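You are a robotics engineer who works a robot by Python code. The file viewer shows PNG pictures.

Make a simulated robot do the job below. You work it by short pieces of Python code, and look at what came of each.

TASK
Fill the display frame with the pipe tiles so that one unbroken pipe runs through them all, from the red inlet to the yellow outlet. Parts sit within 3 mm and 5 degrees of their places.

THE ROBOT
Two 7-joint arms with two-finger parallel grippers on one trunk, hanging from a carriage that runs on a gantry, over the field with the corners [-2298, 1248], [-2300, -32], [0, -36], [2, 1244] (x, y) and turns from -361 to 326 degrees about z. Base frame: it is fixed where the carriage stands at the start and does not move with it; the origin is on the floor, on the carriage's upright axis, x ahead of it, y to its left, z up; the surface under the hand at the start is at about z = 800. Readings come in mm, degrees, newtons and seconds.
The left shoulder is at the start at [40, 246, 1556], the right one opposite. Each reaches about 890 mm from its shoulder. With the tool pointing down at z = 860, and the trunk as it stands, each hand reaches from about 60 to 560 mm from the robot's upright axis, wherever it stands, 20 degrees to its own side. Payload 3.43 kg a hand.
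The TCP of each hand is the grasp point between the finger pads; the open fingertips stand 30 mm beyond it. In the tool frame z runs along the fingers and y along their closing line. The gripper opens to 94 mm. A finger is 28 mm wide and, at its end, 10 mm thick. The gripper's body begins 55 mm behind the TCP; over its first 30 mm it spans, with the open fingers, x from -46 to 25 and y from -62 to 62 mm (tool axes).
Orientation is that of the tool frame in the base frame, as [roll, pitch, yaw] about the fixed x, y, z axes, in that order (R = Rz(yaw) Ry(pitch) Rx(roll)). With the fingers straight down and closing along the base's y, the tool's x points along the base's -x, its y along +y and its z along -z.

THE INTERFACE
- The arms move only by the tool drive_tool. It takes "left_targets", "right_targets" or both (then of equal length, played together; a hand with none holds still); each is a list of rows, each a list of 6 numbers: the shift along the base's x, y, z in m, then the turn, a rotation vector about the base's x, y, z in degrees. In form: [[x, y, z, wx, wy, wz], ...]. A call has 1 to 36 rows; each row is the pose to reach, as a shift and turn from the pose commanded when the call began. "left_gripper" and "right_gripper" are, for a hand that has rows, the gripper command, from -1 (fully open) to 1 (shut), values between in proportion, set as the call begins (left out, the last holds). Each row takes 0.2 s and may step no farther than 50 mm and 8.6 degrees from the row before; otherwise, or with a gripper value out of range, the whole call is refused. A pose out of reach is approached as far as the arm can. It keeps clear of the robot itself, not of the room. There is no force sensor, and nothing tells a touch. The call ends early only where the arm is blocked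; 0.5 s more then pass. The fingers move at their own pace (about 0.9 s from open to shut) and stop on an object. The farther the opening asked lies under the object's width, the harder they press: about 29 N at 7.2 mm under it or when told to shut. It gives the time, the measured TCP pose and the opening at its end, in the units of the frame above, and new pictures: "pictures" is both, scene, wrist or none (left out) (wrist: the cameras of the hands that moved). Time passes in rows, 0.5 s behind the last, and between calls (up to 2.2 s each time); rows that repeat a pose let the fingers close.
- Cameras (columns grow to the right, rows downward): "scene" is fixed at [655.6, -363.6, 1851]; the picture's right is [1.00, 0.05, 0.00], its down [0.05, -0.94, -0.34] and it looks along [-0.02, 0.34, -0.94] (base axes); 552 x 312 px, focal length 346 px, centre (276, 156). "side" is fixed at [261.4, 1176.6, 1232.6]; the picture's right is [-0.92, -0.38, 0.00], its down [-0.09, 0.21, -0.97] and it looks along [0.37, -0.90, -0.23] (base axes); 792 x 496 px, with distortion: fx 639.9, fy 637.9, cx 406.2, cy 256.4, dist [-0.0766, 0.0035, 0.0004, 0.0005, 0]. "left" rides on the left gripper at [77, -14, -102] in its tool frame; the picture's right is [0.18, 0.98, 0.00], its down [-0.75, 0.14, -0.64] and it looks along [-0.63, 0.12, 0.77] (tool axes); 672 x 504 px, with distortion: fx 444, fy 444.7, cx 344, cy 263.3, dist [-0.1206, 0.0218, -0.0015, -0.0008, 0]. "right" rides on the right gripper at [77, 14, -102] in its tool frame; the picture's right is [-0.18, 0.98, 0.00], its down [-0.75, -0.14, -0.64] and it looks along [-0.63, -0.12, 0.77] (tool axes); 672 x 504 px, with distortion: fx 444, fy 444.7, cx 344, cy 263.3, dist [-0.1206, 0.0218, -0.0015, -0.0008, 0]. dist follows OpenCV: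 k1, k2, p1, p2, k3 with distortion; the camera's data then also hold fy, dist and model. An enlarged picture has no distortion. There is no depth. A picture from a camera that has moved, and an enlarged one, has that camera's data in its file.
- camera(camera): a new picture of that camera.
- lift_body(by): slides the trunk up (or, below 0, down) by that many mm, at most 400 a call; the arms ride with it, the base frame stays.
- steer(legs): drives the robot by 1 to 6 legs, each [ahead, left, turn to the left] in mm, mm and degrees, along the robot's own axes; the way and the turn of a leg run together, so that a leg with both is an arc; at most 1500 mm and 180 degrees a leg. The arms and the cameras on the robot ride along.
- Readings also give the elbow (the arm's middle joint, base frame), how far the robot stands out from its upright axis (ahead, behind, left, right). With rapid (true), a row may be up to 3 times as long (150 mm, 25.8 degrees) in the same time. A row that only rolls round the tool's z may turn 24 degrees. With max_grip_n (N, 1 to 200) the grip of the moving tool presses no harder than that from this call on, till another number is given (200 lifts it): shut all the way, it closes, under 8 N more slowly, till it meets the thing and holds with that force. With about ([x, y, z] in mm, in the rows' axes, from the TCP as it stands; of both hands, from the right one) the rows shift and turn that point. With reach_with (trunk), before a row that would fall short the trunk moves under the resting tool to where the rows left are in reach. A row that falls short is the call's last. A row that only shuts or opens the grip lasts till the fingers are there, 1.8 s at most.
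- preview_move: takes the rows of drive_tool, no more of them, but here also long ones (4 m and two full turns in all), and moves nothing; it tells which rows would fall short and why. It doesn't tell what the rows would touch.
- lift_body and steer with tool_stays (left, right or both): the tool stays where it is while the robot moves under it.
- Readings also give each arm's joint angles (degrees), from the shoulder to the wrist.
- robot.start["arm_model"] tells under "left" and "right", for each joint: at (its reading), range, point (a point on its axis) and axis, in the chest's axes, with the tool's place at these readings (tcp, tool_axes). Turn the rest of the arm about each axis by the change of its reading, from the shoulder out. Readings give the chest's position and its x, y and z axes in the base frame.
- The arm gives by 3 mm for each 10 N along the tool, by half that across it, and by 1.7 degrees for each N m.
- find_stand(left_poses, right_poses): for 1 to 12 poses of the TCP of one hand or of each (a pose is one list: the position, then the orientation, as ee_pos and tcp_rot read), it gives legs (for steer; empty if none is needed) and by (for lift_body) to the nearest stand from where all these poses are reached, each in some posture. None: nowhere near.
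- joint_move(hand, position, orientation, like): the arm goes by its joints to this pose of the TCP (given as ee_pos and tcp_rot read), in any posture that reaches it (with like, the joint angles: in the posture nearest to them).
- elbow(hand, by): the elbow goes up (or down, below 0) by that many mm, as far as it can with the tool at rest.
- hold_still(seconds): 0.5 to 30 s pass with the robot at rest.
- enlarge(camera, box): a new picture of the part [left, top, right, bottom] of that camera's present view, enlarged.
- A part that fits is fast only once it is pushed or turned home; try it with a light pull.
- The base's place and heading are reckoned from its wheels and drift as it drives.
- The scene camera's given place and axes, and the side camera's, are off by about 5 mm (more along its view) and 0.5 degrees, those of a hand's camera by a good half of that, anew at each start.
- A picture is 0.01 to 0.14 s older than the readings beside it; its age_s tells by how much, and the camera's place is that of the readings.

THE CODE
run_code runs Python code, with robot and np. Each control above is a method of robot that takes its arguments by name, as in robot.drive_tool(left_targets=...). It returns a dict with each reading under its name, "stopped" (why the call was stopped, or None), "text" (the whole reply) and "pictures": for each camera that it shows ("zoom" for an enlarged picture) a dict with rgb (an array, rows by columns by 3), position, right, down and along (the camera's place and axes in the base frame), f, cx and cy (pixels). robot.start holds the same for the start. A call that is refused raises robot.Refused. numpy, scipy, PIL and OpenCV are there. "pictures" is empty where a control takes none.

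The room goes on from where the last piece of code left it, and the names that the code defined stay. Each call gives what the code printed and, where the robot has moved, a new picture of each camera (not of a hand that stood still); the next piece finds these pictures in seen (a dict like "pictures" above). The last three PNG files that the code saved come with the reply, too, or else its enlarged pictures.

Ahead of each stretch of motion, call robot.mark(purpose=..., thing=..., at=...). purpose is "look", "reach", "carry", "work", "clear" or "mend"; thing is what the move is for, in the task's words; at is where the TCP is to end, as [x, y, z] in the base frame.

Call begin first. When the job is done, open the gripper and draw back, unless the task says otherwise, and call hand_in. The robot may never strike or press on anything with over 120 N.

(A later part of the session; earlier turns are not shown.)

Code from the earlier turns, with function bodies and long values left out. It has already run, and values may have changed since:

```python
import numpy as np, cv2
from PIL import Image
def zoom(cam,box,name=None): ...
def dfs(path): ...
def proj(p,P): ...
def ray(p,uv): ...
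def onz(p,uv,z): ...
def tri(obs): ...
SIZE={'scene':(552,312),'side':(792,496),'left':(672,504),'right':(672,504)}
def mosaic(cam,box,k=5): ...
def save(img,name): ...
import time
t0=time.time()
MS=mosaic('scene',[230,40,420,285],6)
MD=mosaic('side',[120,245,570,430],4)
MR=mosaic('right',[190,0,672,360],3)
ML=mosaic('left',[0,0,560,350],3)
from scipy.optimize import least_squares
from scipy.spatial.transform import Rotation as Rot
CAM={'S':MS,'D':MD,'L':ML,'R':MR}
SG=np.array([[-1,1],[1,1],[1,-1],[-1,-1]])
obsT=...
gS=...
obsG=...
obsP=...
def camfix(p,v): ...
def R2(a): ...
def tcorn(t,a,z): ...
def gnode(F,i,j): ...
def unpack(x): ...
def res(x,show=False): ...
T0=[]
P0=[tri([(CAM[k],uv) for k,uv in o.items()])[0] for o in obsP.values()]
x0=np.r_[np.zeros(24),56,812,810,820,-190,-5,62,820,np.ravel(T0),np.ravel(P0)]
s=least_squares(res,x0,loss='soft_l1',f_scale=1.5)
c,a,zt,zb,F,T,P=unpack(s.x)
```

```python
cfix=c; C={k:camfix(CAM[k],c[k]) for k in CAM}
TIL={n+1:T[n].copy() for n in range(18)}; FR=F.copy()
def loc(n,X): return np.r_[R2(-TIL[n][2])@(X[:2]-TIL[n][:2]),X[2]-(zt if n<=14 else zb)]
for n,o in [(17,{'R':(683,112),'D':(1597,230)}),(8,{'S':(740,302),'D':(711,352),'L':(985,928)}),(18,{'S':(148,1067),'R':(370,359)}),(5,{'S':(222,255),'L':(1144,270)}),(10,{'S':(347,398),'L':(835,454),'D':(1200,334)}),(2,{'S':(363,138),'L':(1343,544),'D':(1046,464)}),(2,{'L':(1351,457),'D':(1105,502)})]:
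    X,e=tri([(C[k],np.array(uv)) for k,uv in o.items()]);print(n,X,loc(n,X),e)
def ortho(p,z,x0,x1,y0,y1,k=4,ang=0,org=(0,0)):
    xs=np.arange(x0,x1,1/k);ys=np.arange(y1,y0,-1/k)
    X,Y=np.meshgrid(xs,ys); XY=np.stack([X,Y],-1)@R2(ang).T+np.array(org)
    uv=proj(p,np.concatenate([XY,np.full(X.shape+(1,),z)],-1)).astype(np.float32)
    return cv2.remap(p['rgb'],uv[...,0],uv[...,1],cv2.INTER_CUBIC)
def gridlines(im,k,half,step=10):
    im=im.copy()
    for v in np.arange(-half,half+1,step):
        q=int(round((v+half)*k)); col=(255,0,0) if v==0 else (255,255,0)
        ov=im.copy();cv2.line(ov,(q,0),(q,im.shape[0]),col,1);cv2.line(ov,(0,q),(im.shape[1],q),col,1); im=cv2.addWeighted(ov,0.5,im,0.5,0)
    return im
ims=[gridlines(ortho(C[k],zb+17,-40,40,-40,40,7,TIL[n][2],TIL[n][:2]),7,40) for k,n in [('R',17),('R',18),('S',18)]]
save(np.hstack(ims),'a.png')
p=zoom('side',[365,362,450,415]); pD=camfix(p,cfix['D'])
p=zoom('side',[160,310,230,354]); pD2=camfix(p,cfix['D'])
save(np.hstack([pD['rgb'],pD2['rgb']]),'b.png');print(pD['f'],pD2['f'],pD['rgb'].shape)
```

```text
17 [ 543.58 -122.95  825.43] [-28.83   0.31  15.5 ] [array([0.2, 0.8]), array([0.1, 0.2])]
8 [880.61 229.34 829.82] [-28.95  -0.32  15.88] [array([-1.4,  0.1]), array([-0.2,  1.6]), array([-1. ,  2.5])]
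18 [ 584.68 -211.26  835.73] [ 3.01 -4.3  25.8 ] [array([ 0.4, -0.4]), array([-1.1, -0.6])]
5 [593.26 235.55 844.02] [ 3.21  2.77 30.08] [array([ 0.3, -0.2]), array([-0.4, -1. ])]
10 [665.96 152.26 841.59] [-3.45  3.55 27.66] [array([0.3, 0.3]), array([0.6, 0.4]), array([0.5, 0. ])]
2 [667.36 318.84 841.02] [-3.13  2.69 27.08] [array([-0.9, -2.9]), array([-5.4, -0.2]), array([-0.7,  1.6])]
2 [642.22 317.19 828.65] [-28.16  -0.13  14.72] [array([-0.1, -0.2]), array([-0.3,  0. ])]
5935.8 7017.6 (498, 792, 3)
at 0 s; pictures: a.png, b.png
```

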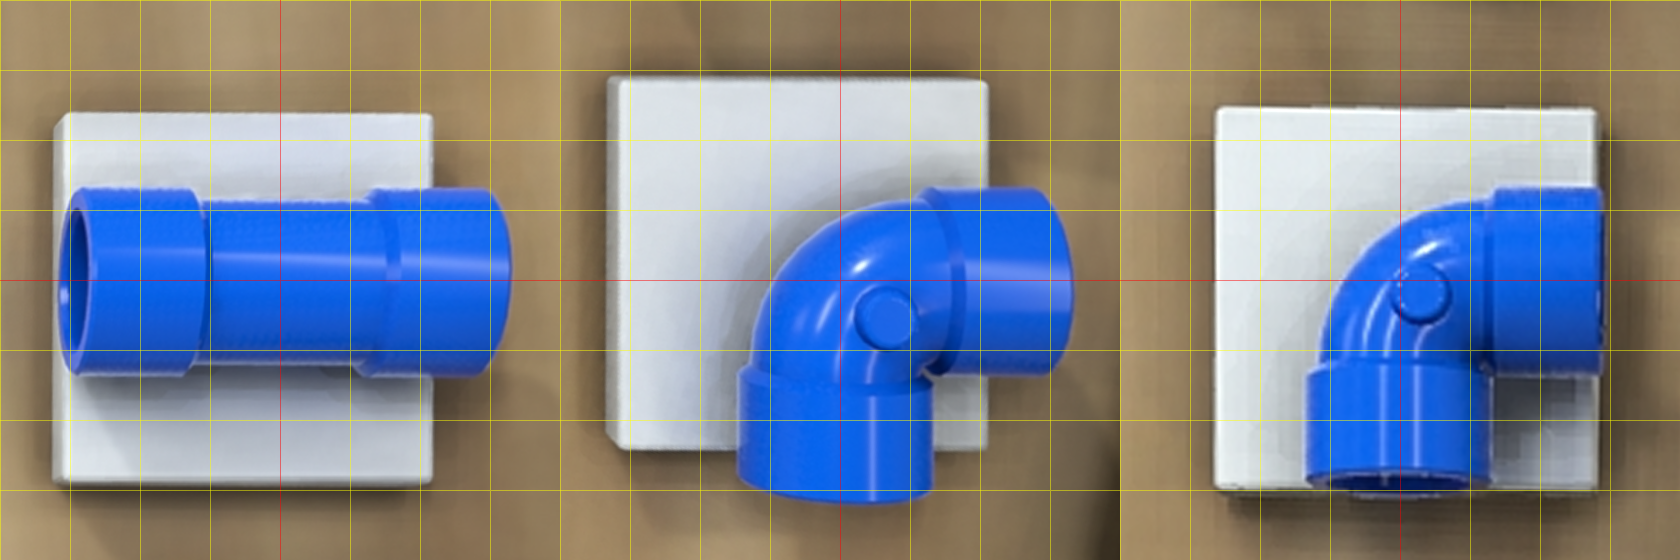

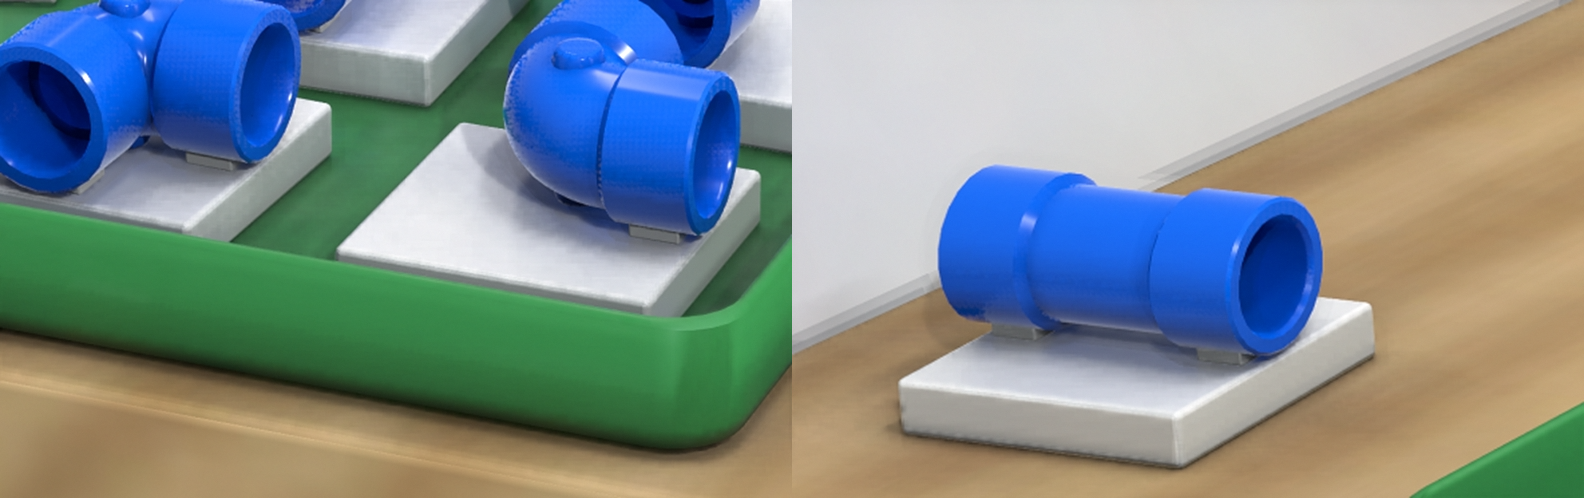

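```python
MS2=mosaic('scene',[0,0,552,312],3); save(MS2['rgb'],'a.png')
MD2=mosaic('side',[0,0,792,496],2); save(MD2['rgb'],'b.png')
p=zoom('side',[415,85,595,225]); pF=camfix(p,cfix['D']); save(p['rgb'],'c.png')
```

```text
at 0 s; pictures: a.png, b.png, c.png
```

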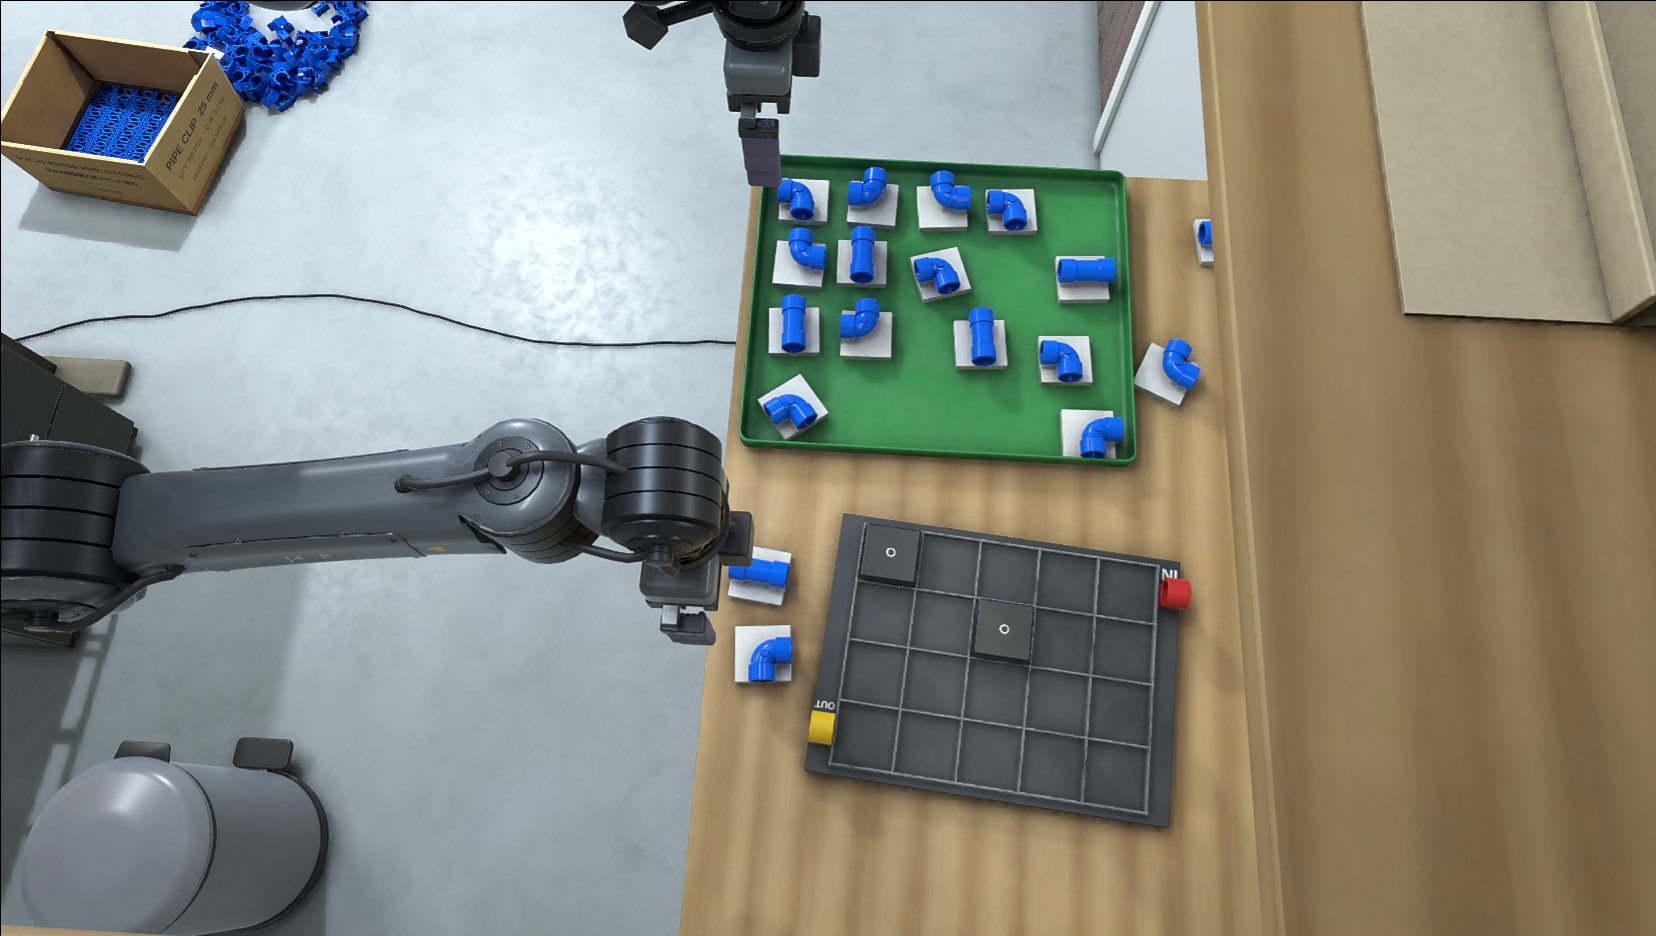

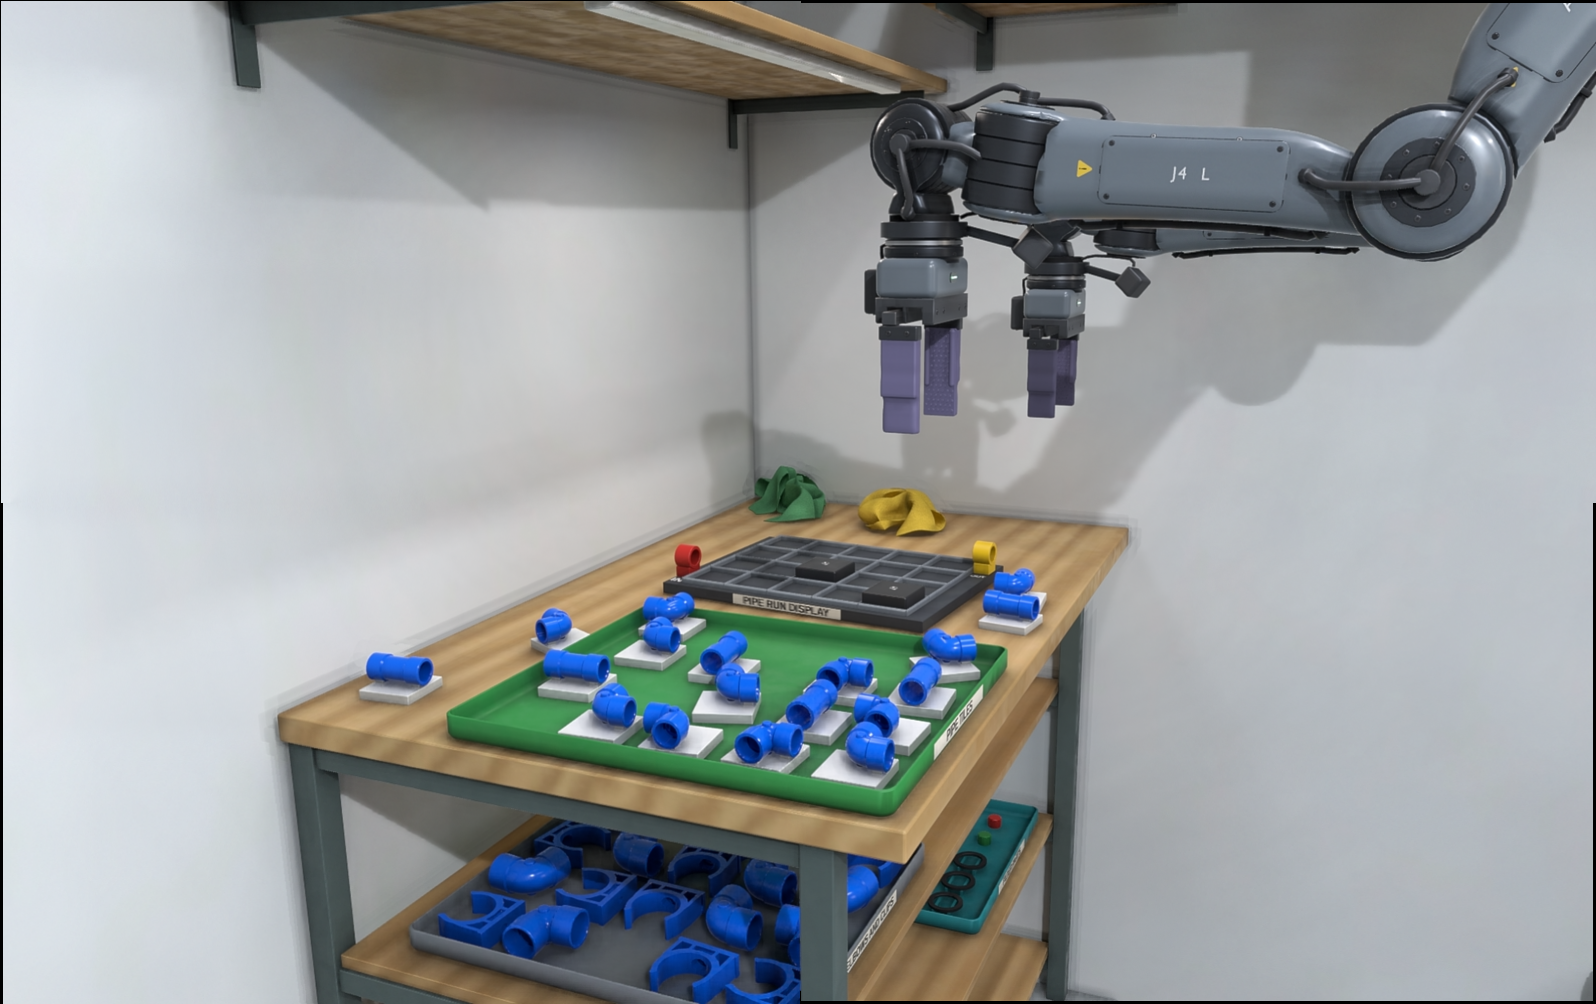

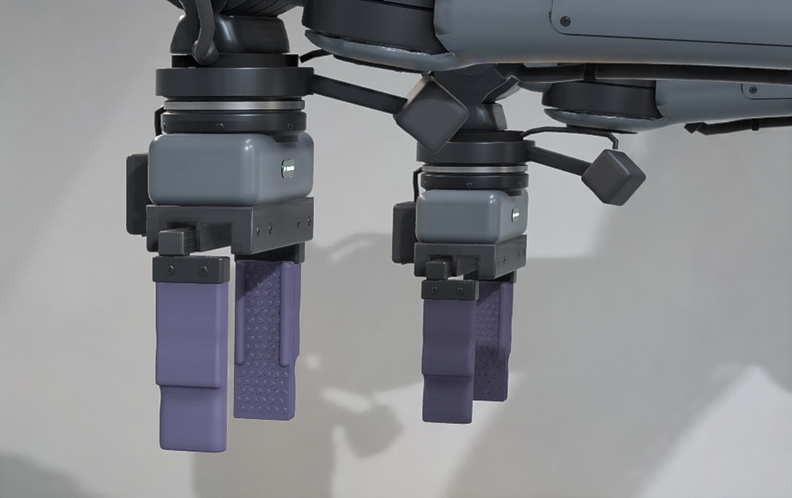

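```python
S2=camfix(MS2,cfix['S']);D2=camfix(MD2,cfix['D'])
n=np.cross(ray(S2,(1196,0)),ray(S2,(1262,936)))
for uv in [(720,13),(945,92),(900,92),(610,15)]:
    d=ray(D2,uv);t=((S2['position']-D2['position'])@n)/(d@n);print('shelf',D2['position']+t*d)
print('bench',[onz(C['D'],uv,801).round() for uv in [(42,452),(1328,690),(1787,66)]])
for o in [{'S':(866,105),'D':(390,448)},{'S':(103,642),'D':(1535,312)},{'S':(887,680),'D':(815,222)}]:
    print('rim',tri([(C[k],np.array(uv)) for k,uv in o.items()]))
print('bin',[onz(S2,(118,850),z).round() for z in (500,650)],onz(S2,(250,830),0),'box',onz(S2,(195,213),0),'cab',onz(S2,(135,430),0))
p=camfix(zoom('right',[290,160,402,244]),cfix['R'])
g=gnode(FR,1,2)
i1=gridlines(ortho(p,817,-15,15,-15,15,24,FR[2],g[:2]),24,15,5)
p=camfix(zoom('scene',[300,200,346,226]),cfix['S'])
g=gnode(FR,2,2)
i2=gridlines(ortho(p,823,-15,15,-15,15,24,FR[2],g[:2]),24,15,5)
save(np.hstack([i1,i2]),'a.png')
p=zoom('side',[420,285,486,326]);save(p['rgb'],'b.png');pB=camfix(p,cfix['D'])
```

```text
shelf [ 818.17   73.35 1434.87]
shelf [ 814.9  -641.85 1431.72]
shelf [ 822.48 -461.44 1415.06]
shelf [ 829.62  250.04 1408.13]
bench [array([1137.,  383.,  801.]), array([526., 384., 801.]), array([ 522., -645.,  801.])]
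rim (array([957.01, 365.44, 823.72]), [array([-2. ,  1.4]), array([-2.8, -1.2])])
rim (array([543.63,  12.25, 822.38]), [array([0.4, 0. ]), array([0.2, 0.1])])
rim (array([953.21,  11.26, 823.94]), [array([-3.6,  1.7]), array([-3.5, -1.2])])
bin [array([-208., -440.,  500.]), array([-112., -432.,  650.])] [-314.93 -423.38    0.  ] box [-710.18  756.51    0.  ] cab [-703.58  277.41    0.  ]
at 0 s; pictures: a.png, b.png
```

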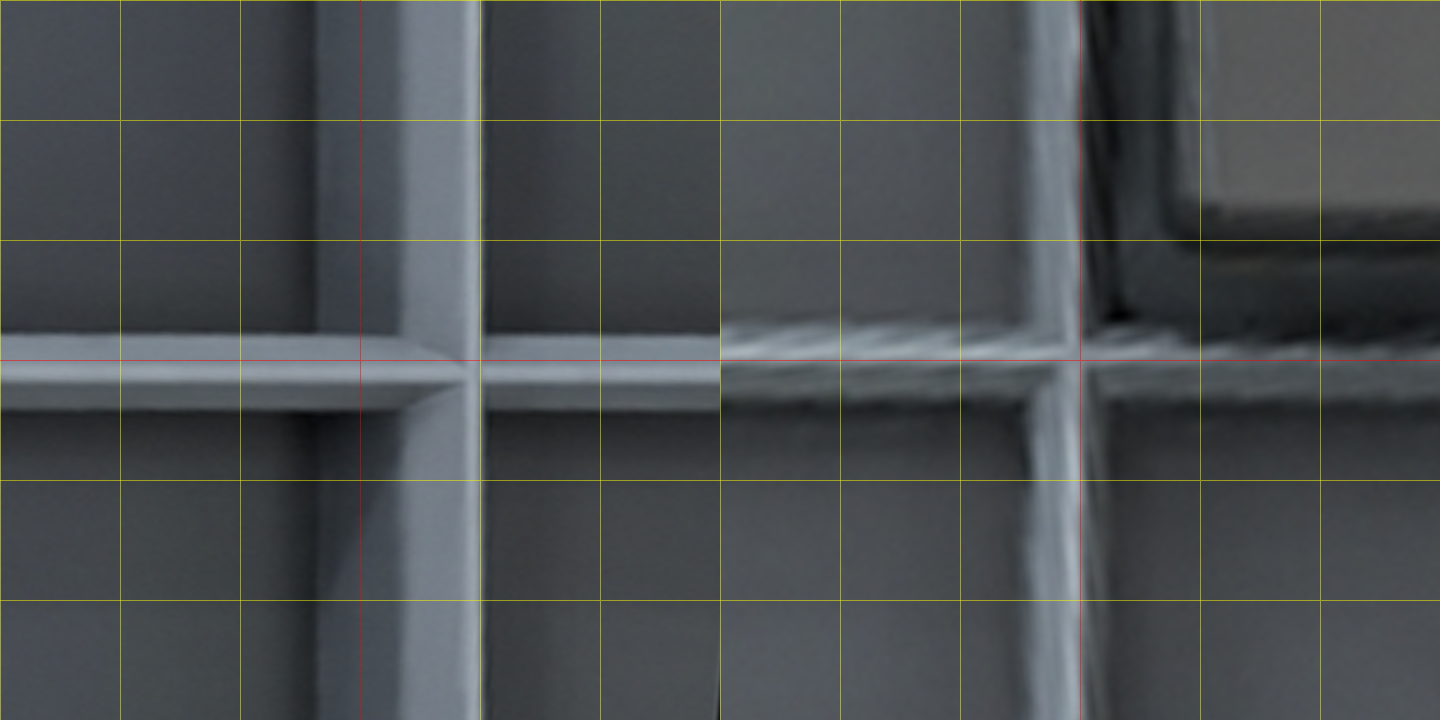

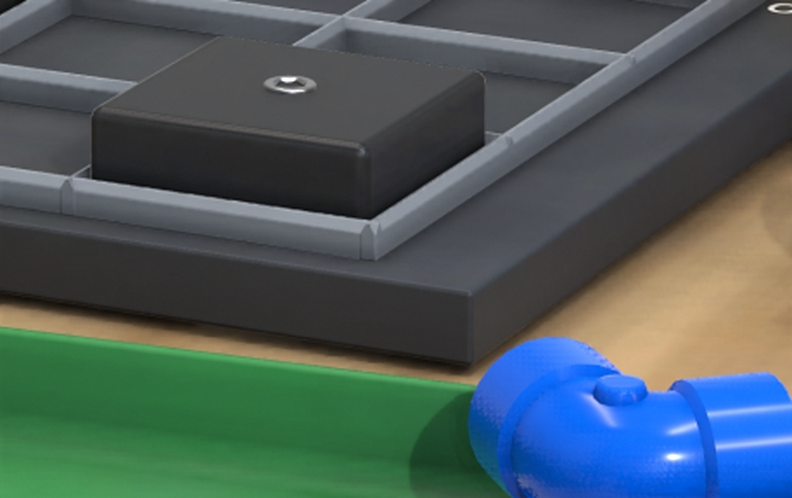

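```python
AM=robot.start['arm_model']
def rotm(ax,deg):
    a=np.radians(deg);K=np.array([[0,-ax[2],ax[1]],[ax[2],0,-ax[0]],[-ax[1],ax[0],0]])
    return np.eye(3)+np.sin(a)*K+(1-np.cos(a))*K@K
AMn={h:dict(at=np.array(m['at']),rng=np.array(m['range']),pt=np.array(m['point']),ax=np.array([np.array(a)/np.linalg.norm(a) for a in m['axis']]),tcp=np.array(m['tcp']),R=Rot.from_matrix(np.array(m['tool_axes']).T).as_matrix()) for h,m in AM.items()}
def fk(q,h='right'):
    m=AMn[h];R=np.eye(3);t=np.zeros(3);pts=[];axs=[]
    for i in range(7):
        pts.append(R@m['pt'][i]+t);axs.append(R@m['ax'][i])
        Ri=rotm(m['ax'][i],q[i]-m['at'][i]);t=R@(m['pt'][i]-Ri@m['pt'][i])+t;R=R@Ri
    return R@m['tcp']+t,R@m['R'],np.array(pts),np.array(axs)
Rz=lambda a:rotm([0,0,1],a);Rx=lambda a:rotm([1,0,0],a);Ry=lambda a:rotm([0,1,0],a)
def ik(p,R,stand,q0=None,h='right',qref=None,it=60,kn=0.15):
    # stand=(x,y,heading,chest z)
    m=AMn[h];Rc=Rz(stand[2]);pc=Rc.T@(p-np.array([stand[0],stand[1],stand[3]]));Rt=Rc.T@R
    q=np.array(m['at'] if q0 is None else q0,float);lo,hi=m['rng'].T;mid=(lo+hi)/2;hw=(hi-lo)/2
    for k in range(it):
        P,Rr,pts,axs=fk(q,h)
        e=np.r_[pc-P,200*Rot.from_matrix(Rt@Rr.T).as_rotvec()]
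        J=np.vstack([np.cross(axs,P-pts).T,200*axs.T])
        n=np.linalg.norm(e)
        if n>80:e*=80/n
        Jp=J.T@np.linalg.inv(J@J.T+15**2*np.eye(6))
        u=(q-mid)/hw; g=-u**5*0.8-(0.1*np.radians(q-(m['at'] if qref is None else qref)))
        v=np.linalg.svd(J)[2][-1]
        dq=Jp@e+(kn*v*(v@g) if k<it-8 else 0)
        q=np.clip(q+np.degrees(dq),lo+1,hi-1)
    P,Rr,pts,axs=fk(q,h)
    err=np.linalg.norm(np.r_[pc-P,200*Rot.from_matrix(Rt@Rr.T).as_rotvec()])
    return q,err,pts@Rc.T+np.array([stand[0],stand[1],stand[3]])
RD=np.diag([-1.,1,-1])
def cellc(i,j,F=None):
    F=FR if F is None else F
    return gnode(F,i+0.5,j+0.5)[:2]
for st in [(0,0,65,1150),(0,0,65,1250),(0,0,65,1350)]:
    print(st)
    for nm,p,tilt in [('T17',[572,-127,844],0),('T17',[572,-127,844],15),('T13',[594,58,848],0),('T9',[590,149,848],0),('T10',[670,149,848],0),('c12',[*cellc(1,2),859],0),('c23',[*cellc(2,3),859],0),('c33',[*cellc(3,3),859],15),('c42',[*cellc(4,2),859],15)]:
        q,e,pts=ik(np.array(p,float),Ry(-tilt)@RD,st,it=120);print(nm,tilt,q.round(),round(e,1),pts[3].round())
print(robot.find_stand(right_poses=[[931,-246,859,180,-10,180],[590,149,848,180,-10,180]]))
```

```text
(0, 0, 65, 1150)
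T17 0 [  -2.    5.   73.  131.    5. -114.  -11.] 99.0 [291. -96. 815.]
T17 15 [ -10.   -2.   68.  137.   19. -114.  -18.] 17.5 [ 235. -116.  813.]
T13 0 [   5.    9.   43.  124.    5. -114.   18.] 94.5 [331. -53. 822.]
T9 0 [  11.   11.   30.  116.    5. -114.   30.] 83.8 [348. -18. 831.]
T10 0 [  19.   17.   33.  101.    5. -114.   24.] 57.6 [397.  -1. 856.]
c12 0 [   4.   33.   80.   88.    3. -114.  -19.] 39.0 [ 443. -136.  886.]
c23 0 [   2.   46.   84.   67.    5. -113.  -26.] 0.0 [ 485. -169.  937.]
c33 15 [  8.  48.  85.  62.   8. -97. -30.] 0.0 [ 499. -153.  947.]
c42 15 [ 19.  57.  73.  43.   5. -87. -21.] 0.0 [ 538. -139. 1002.]
(0, 0, 65, 1250)
T17 0 [  -9.   -3.   67.  121.   17. -114.  -17.] 6.7 [ 234. -109.  912.]
T17 15 [ -13.   -9.   62.  127.   37. -100.  -32.] 0.0 [ 191. -111.  916.]
T13 0 [  -3.    5.   39.  114.   14. -114.   13.] 8.1 [287. -85. 914.]
T9 0 [   3.    8.   27.  108.   15. -114.   24.] 3.8 [317. -54. 919.]
T10 0 [  12.   14.   31.   93.   14. -111.   18.] 0.0 [369. -22. 938.]
c12 0 [   2.   28.   79.   81.    8. -109.  -23.] 0.0 [ 415. -129.  964.]
c23 0 [   3.   42.   84.   58.    8. -100.  -29.] 0.0 [ 471. -160. 1018.]
c33 15 [  7.  44.  88.  53.   2. -83. -26.] 0.0 [ 487. -150. 1031.]
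c42 15 [ 17.  59.  74.  24.  -2. -70. -15.] 0.0 [ 539. -150. 1110.]
(0, 0, 65, 1350)
T17 0 [ -7.  -7.  66. 107.  24. -99. -25.] 0.0 [ 217.  -89. 1011.]
T17 15 [  2. -18.  80. 114.   8. -82. -25.] 0.0 [ 178.  -19. 1019.]
T13 0 [  -4.    2.   38.  102.   23. -100.    5.] 0.0 [ 265.  -80. 1011.]
T9 0 [  2.   5.  26.  95.  24. -99.  16.] 0.0 [ 295.  -51. 1015.]
T10 0 [ 12.  10.  32.  80.  20. -96.  11.] 0.0 [ 351.  -14. 1033.]
c12 0 [  4.  25.  80.  68.   7. -94. -24.] 0.0 [ 407. -119. 1058.]
c23 0 [  3.  43.  86.  40.   0. -83. -22.] 0.0 [ 477. -162. 1125.]
c33 15 [  3.  49.  89.  28.  -9. -63. -16.] 0.0 [ 495. -174. 1152.]
c42 15 [ 21.  73.  72.   3.  -0. -40. -18.] 216.3 [ 556. -178. 1290.]
{'stopped': None, 'text': 'legs: None\nby: None', 'legs': None, 'by': None, 'pictures': {}}
at 0 s; pictures: scene, side
```

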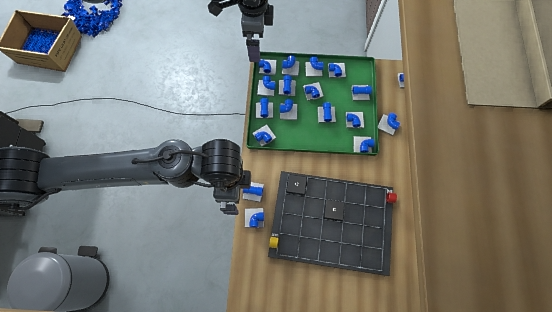

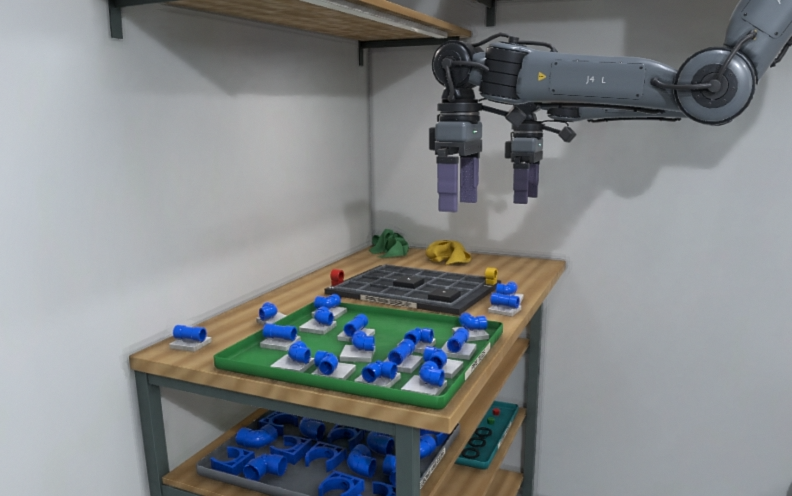

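```python
def eul(R): return Rot.from_matrix(R).as_euler('xyz',degrees=True)
def fs(poses):
    r=robot.find_stand(right_poses=[[float(v) for v in [*p,*eul(R)]] for p,R in poses]);return r['legs'],r['by']
c42=np.r_[cellc(4,2),859]
for tilt in (0,5,10,15,20,25,30):
    print(tilt,fs([(c42,Ry(-tilt)@RD)]), fs([(c42,Ry(-tilt)@RD),(np.array([590,149,848]),Ry(-tilt)@RD)]))
for tilt in (25,30,35,40,45,50):
    print('T16',tilt,fs([(np.array([1071-28-20*np.sin(np.radians(tilt)),290,844]),Ry(-tilt)@RD)]))
for x in (700,750,800,850,880,900,920):
    print(x,fs([(np.array([x,-150,859]),RD)]))
```

```text
0 (None, None) (None, None)
5 (None, None) (None, None)
10 (None, None) (None, None)
15 ([[-0.1, -33.2, 0.0], [0.0, 0.0, 60.0]], -500.0) ([[-0.1, -33.2, 0.0], [0.0, 0.0, 60.0]], -600.0)
20 ([[-0.1, -33.2, 0.0], [0.0, 0.0, 60.0]], -500.0) ([[-0.1, -33.2, 0.0], [0.0, 0.0, 60.0]], -500.0)
25 ([[-0.1, -33.2, 0.0], [0.0, 0.0, 60.0]], -500.0) ([[0.0, 0.0, 60.0]], -500.0)
30 ([[-0.1, -33.2, 0.0], [0.0, 0.0, 60.0]], -500.0) ([[-0.1, -33.2, 0.0], [0.0, 0.0, 60.0]], -400.0)
T16 25 (None, None)
T16 30 (None, None)
T16 35 (None, None)
T16 40 ([[0.0, 225.0, 0.0], [0.0, 0.0, 90.0]], -500.0)
T16 45 ([[0.0, 150.0, 0.0], [0.0, 0.0, 90.0]], -500.0)
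T16 50 ([[0.0, 150.0, 0.0], [0.0, 0.0, 90.0]], -600.0)
700 ([[0.0, 0.0, 30.0]], -400.0)
750 ([[0.0, 0.0, 60.0]], -300.0)
800 ([[0.0, 0.0, 60.0]], -500.0)
850 ([[0.0, 0.0, 60.0]], -500.0)
880 ([[0.0, 0.0, 60.0]], -500.0)
900 ([[-0.1, -33.2, 0.0], [0.0, 0.0, 60.0]], -500.0)
920 (None, None)
at 0 s; pictures: scene, side
```

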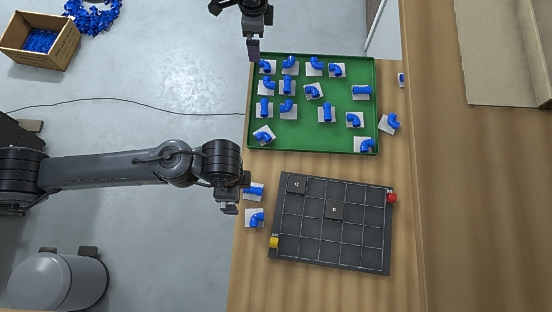

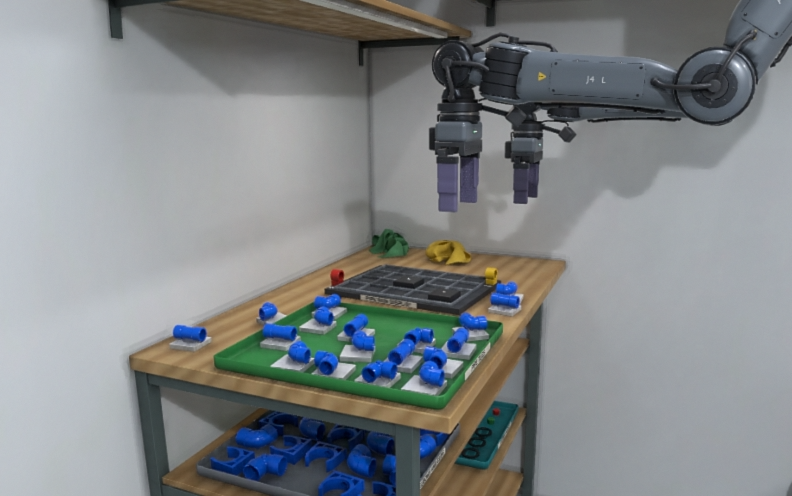

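```python
PATH=[(4,0),(4,1),(4,2),(4,3),(3,3),(2,3),(2,2),(3,2),(3,1),(3,0),(2,0),(1,0),(1,1),(0,1),(0,2),(1,2),(1,3),(0,3)]
DIRA={'E':0,'N':90,'W':180,'S':270}
OPEN={1:'WS',2:'WN',3:'NE',4:'WS',5:'NE',6:'NS',7:'WS',8:'EW',9:'NS',10:'WN',11:'NS',12:'WS',13:'WS',14:'ES',15:'NE',16:'EW',17:'EW',18:'ES'}
def dname(a,b): return {(1,0):'E',(-1,0):'W',(0,1):'S',(0,-1):'N'}[(b[0]-a[0],b[1]-a[1])]
fl=[(5,0)]+PATH+[(-1,3)]
COPEN={fl[i]:dname(fl[i],fl[i-1])+dname(fl[i],fl[i+1]) for i in range(1,19)}
print(COPEN)
def T4(R,p):
    M=np.eye(4);M[:3,:3]=R;M[:3,3]=p;return M
inv=np.linalg.inv
HA=15.3;RS=13.35
# grip frame of a tile: origin plate-top centre, x toward the gripped socket
def other(op,s): 
    o=op.replace(s,'');return (DIRA[o]-DIRA[s])%360
def grasp(s,pitch,roll,flip,L):
    # pitch>0: fingers point outward (+x); roll>0: fingers point to +y
    R=Rx(roll)@Ry(-pitch)@RD@Rz(180 if flip else 0)
    return T4(R,np.array([s,0,HA])-(30-L)*R[:,2])
def tileT(n,s): return T4(Rz(TIL[n][2]+DIRA[s]),np.r_[TIL[n][:2],zt if n<=14 else zb])
ZC=824.8
def cellT(c,s): return T4(Rz(FR[2]+DIRA[s]),np.r_[cellc(*c),ZC])
def ik5(p,R,stand,j5=0,h='right'):
    m=AMn[h];Rc=Rz(stand[2]);pc=Rc.T@(p-np.array([stand[0],stand[1],stand[3]]));Rt=Rc.T@R
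    w=pc-190*Rt[:,2]-np.array([40,-246,0]);az=np.degrees(np.arctan2(w[1],w[0]))
    xa=np.degrees(np.arctan2(-Rt[1,0],-Rt[0,0]))
    q=np.array([35*np.cos(np.radians(az)),-35*np.sin(np.radians(az)),-az,70,j5,-90,((az-xa+180)%360-180)*1.0]);idx=[0,1,2,3,5,6]
    for k in range(40):
        P,Rr,pts,axs=fk(q,h)
        e=np.r_[pc-P,200*Rot.from_matrix(Rt@Rr.T).as_rotvec()];n=np.linalg.norm(e)
        if n<0.1:break
        if n>80:e*=80/n
        J=np.vstack([np.cross(axs,P-pts).T,200*axs.T])[:,idx]
        q[idx]+=np.degrees(J.T@np.linalg.solve(J@J.T+64*np.eye(6),e))
    q[6]=(q[6]+180)%360-180
    return q,n,np.linalg.norm(w)
A=(0,-32,68);B=(0,100,82);B2=(0,280,84)
plan=[ # tile,socket,cell,cell socket,s,pitch,roll,flip,L,stand pick,stand place
(5,'E',(4,0),'S',29.5,0,13,0,7.5,A,A),
(9,'S',(4,1),'S',19,0,13,0,7.5,A,A),
(6,'S',(4,2),'S',19,0,14,0,7.5,A,A),
(10,'W',(4,3),'W',30,-15,0,1,10,A,A),
(17,'W',(3,3),'W',20,-20,0,1,9,A,A),
(1,'S',(2,3),'N',29.5,0,0,0,11,A,A),
(14,'E',(2,2),'E',31,20,0,0,6,A,A),
(2,'N',(3,2),'N',29.5,0,0,0,11,A,A),
(11,'N',(3,1),'N',19,0,0,0,11,A,A),
(7,'W',(3,0),'W',29.5,0,0,1,11,A,A),
(16,'W',(2,0),'W',26,-40,0,1,7,B2,B),
(18,'S',(1,0),'S',29.5,0,0,0,11,B,B),
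(13,'S',(1,1),'W',31,20,0,1,6,B,B),
(3,'E',(0,1),'S',29.5,0,0,0,11,B,B),
(15,'E',(0,2),'E',36,36,0,0,6,B,B),
(4,'S',(1,2),'S',29.5,0,0,0,11,B,B),
(12,'S',(1,3),'W',29.5,0,0,1,11,B,B),
(8,'W',(0,3),'W',13,-15,0,1,9,B,B)]
def report(pl,hs=(1130,1180,1230,1280,1330)):
    n,s,c,cs,ss,pi,ro,fp,L,s1,s2=pl
    G=grasp(ss,pi,ro,fp,L);P1=tileT(n,s)@G;P2=cellT(c,cs)@G
    print(n,c,'type',other(OPEN[n],s),other(COPEN[c],cs))
    for hz in hs:
        o=[]
        for P,st in((P1,s1),(P2,s2)):
            q,e,d=ik5(P[:3,3],P[:3,:3],(*st,hz));q2,e2,_=ik5(P[:3,3]+[0,0,45],P[:3,:3],(*st,hz))
            o.append('%4d %s J6up %4d %s'%(d,np.round(q).astype(int),q2[5],'!' if e>1 else ' '))
        print('   ',hz,' | '.join(o))
for pl in plan: report(pl,(1180,1250,1320))
```

```text
{(4, 0): 'ES', (4, 1): 'NS', (4, 2): 'NS', (4, 3): 'NW', (3, 3): 'EW', (2, 3): 'EN', (2, 2): 'SE', (3, 2): 'WN', (3, 1): 'SN', (3, 0): 'SW', (2, 0): 'EW', (1, 0): 'ES', (1, 1): 'NW', (0, 1): 'ES', (0, 2): 'NE', (1, 2): 'WS', (1, 3): 'NW', (0, 3): 'EW'}
5 (4, 0) type 90 90
    1180  484 [  21    2   37  103    0 -115   34] J6up -120   |  665 [ 21  51  64  48   0 -89  90] J6up  -94  
    1250  509 [  18    0   39   97    0 -105   32] J6up -111   |  683 [ 21  50  64  38   0 -78  90] J6up  -85  
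    1320  542 [ 16  -1  40  89   0 -94  30] J6up -100   |  707 [ 30  60  56   5   0 -56  90] J6up  -72 !
9 (4, 1) type 180 180
    1180  395 [   0    9   29  122    0 -116  125] J6up -123   |  667 [ 17  53  70  47   0 -88  85] J6up  -93  
    1250  426 [  -4    6   28  116    0 -104  127] J6up -111   |  684 [ 17  52  71  36   0 -77  85] J6up  -84  
    1320  465 [ -7   5  27 107   0 -93 129] J6up -100   |  708 [ 22  62  66   6   0 -57  85] J6up  -72 !
6 (4, 2) type 180 180
    1180  498 [  16   17   21  100    0 -110  133] J6up -116   |  671 [ 11  55  79  45   0 -86  79] J6up  -92  
    1250  523 [  12   15   21   94    0 -100  134] J6up -106   |  688 [ 11  55  80  33   0 -75  79] J6up  -82  
    1320  555 [ 10  14  20  86   0 -90 136] J6up  -96   |  712 [ 14  65  78   4   0 -55  79] J6up  -69 !
10 (4, 3) type 270 270
    1180  440 [   5   14   29  113    0 -112   38] J6up -119   |  648 [  6  49  87  56   0 -90 -15] J6up  -95  
    1250  468 [   1   11   28  107    0 -101   40] J6up -108   |  667 [  5  48  88  47   0 -80 -16] J6up  -86  
    1320  505 [ -1  11  26  98   0 -91  42] J6up  -97   |  692 [  5  51  89  30   0 -67 -16] J6up  -75  
17 (3, 3) type 180 180
    1180  285 [  -6  -18   74  142    0 -104    1] J6up -113   |  586 [  6  36  91  77   0 -94 -18] J6up  -99  
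    1250  329 [ -8 -23  73 134   0 -90   2] J6up  -98   |  606 [  5  33  92  71   0 -85 -19] J6up  -90  
    1320  381 [ -9 -25  72 125   0 -78   2] J6up  -85   |  634 [  5  32  93  61   0 -74 -20] J6up  -81  
1 (2, 3) type 270 270
    1180  529 [  25    9   19   92    0 -119  137] J6up -124   |  607 [   4   41   84   71    0 -112 -102] J6up -117  
    1250  552 [  21    8   19   87    0 -109  137] J6up -115   |  626 [   4   38   84   64    0 -102 -102] J6up -108  
    1320  583 [ 19   7  20  78   0 -99 137] J6up -105   |  651 [   3   37   84   54    0  -92 -102] J6up  -98  
14 (2, 2) type 270 270
    1180  655 [ 31  41  41  53   0 -83  12] J6up  -88   |  563 [  7  32  83  84   0 -96 -11] J6up -102  
    1250  675 [ 31  40  41  43   0 -72  13] J6up  -79   |  584 [  7  28  84  78   0 -87 -12] J6up  -93  
    1320  701 [ 39  44  36  19   0 -55  13] J6up  -67   |  612 [  7  27  85  69   0 -77 -13] J6up  -83  
2 (3, 2) type 90 90
    1180  625 [  41   15   17   65    0 -108  -42] J6up -113   |  656 [  13   50   73   52    0 -104  -96] J6up -109  
    1250  644 [ 39  15  17  57   0 -98 -42] J6up -104   |  673 [ 13  49  73  43   0 -94 -96] J6up -100  
    1320  670 [ 40  15  17  45   0 -87 -42] J6up  -94   |  697 [ 15  53  72  24   0 -79 -96] J6up  -89  
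11 (3, 1) type 180 180
    1180  621 [  34   28   35   66    0 -109  -69] J6up -114   |  653 [  18   48   67   54    0 -104  -91] J6up -109  
    1250  641 [ 32  27  36  59   0 -99 -69] J6up -105   |  671 [ 17  47  67  45   0 -94 -91] J6up -100  
    1320  667 [ 32  27  36  47   0 -88 -69] J6up  -95   |  695 [ 19  50  66  27   0 -80 -91] J6up  -90  
7 (3, 0) type 90 90
    1180  586 [  31   20   30   77    0 -113   16] J6up -118   |  625 [  18   41   64   65    0 -109    3] J6up -114  
    1250  607 [  28   18   31   71    0 -104   16] J6up -109   |  643 [  16   39   65   58    0 -100    3] J6up -105  
    1320  634 [ 27  18  31  61   0 -93  16] J6up -100   |  668 [ 16  39  65  46   0 -88   3] J6up  -95  
16 (2, 0) type 180 180
    1180  686 [ 11  55  85  35   0 -51 -11] J6up  -58   |  492 [ 14  23 118 101   0 -82 -37] J6up  -88  
    1250  709 [ 10  63  87  10   0 -34 -12] J6up  -45 ! |  522 [ 17  22 123  94   0 -72 -44] J6up  -78  
    1320  738 [  9  64  90  -2   0 -23 -14] J6up  -26 ! |  558 [ 20  24 130  85   0 -63 -53] J6up  -68  
18 (1, 0) type 90 90
    1180  500 [ -13   17  130  100    0 -121   40] J6up -127   |  581 [ -13   34  111   79    0 -115   70] J6up -120  
    1250  524 [ -11   13  129   94    0 -111   40] J6up -117   |  601 [ -11   31  111   73    0 -106   70] J6up -111  
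    1320  557 [  -9   12  129   85    0 -100   40] J6up -107   |  628 [-11  30 110  64   0 -95  70] J6up -101  
13 (1, 1) type 270 270
    1180  352 [ -18    0   77  130    0 -115 -120] J6up -123   |  632 [ -23   41  113   62    0 -126  -21] J6up -131  
    1250  387 [ -21   -5   72  123    0 -103 -115] J6up -110   |  651 [ -21   39  111   54    0 -116  -20] J6up -122  
    1320  431 [ -23   -7   68  115    0  -92 -111] J6up  -99   |  677 [ -21   40  111   41    0 -104  -19] J6up -112  
3 (0, 1) type 90 90
    1180  588 [  20   31   54   77    0 -113   17] J6up -118   |  552 [ -15   28  119   87    0 -118   62] J6up -123  
    1250  609 [  18   29   55   70    0 -103   17] J6up -109   |  572 [ -13   25  119   81    0 -109   62] J6up -114  
    1320  636 [ 18  28  56  60   0 -93  17] J6up  -99   |  601 [-12  23 118  73   0 -98  62] J6up -104  
15 (0, 2) type 90 90
    1180  692 [ 10  60  53  30   0 -59  41] J6up  -66   |  505 [  8  32 137  98   0 -92 -53] J6up  -97  
    1250  714 [ 22  66  40   4   0 -41  44] J6up  -52 ! |  532 [ 11  31 141  92   0 -83 -59] J6up  -88  
    1320  742 [-38  30  88  84   0 -73  49] J6up  -44 ! |  567 [ 12  31 147  83   0 -73 -66] J6up  -79  
4 (1, 2) type 270 270
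    1180  626 [  22   39   57   64    0 -108  103] J6up -113   |  631 [ -26   39  127   62    0 -108   59] J6up -113  
    1250  645 [ 21  37  58  57   0 -98 103] J6up -104   |  650 [-24  37 126  55   0 -99  59] J6up -104  
    1320  672 [ 21  38  58  44   0 -87 103] J6up  -94   |  674 [-25  38 127  43   0 -87  59] J6up  -94  
12 (1, 3) type 270 270
    1180  655 [   9   50   78   52    0 -103  -93] J6up -108   |  623 [ -27   36  131   65    0 -109  -34] J6up -114  
    1250  674 [  9  49  78  43   0 -92 -93] J6up  -99   |  641 [ -25   34  130   58    0 -100  -34] J6up -106  
    1320  699 [ 11  55  77  21   0 -77 -93] J6up  -87   |  667 [-25  34 130  47   0 -89 -34] J6up  -96  
8 (0, 3) type 180 180
    1180  622 [ 16  40  63  66   0 -93   9] J6up  -98   |  548 [ -14   29  137   88    0 -107  -44] J6up -112  
    1250  642 [ 14  38  64  58   0 -83   9] J6up  -89   |  570 [-11  26 137  82   0 -97 -46] J6up -103  
    1320  669 [ 15  39  63  46   0 -72   9] J6up  -79   |  599 [-10  24 138  73   0 -87 -47] J6up  -93
at 0 s; pictures: none, as the robot has not moved
```

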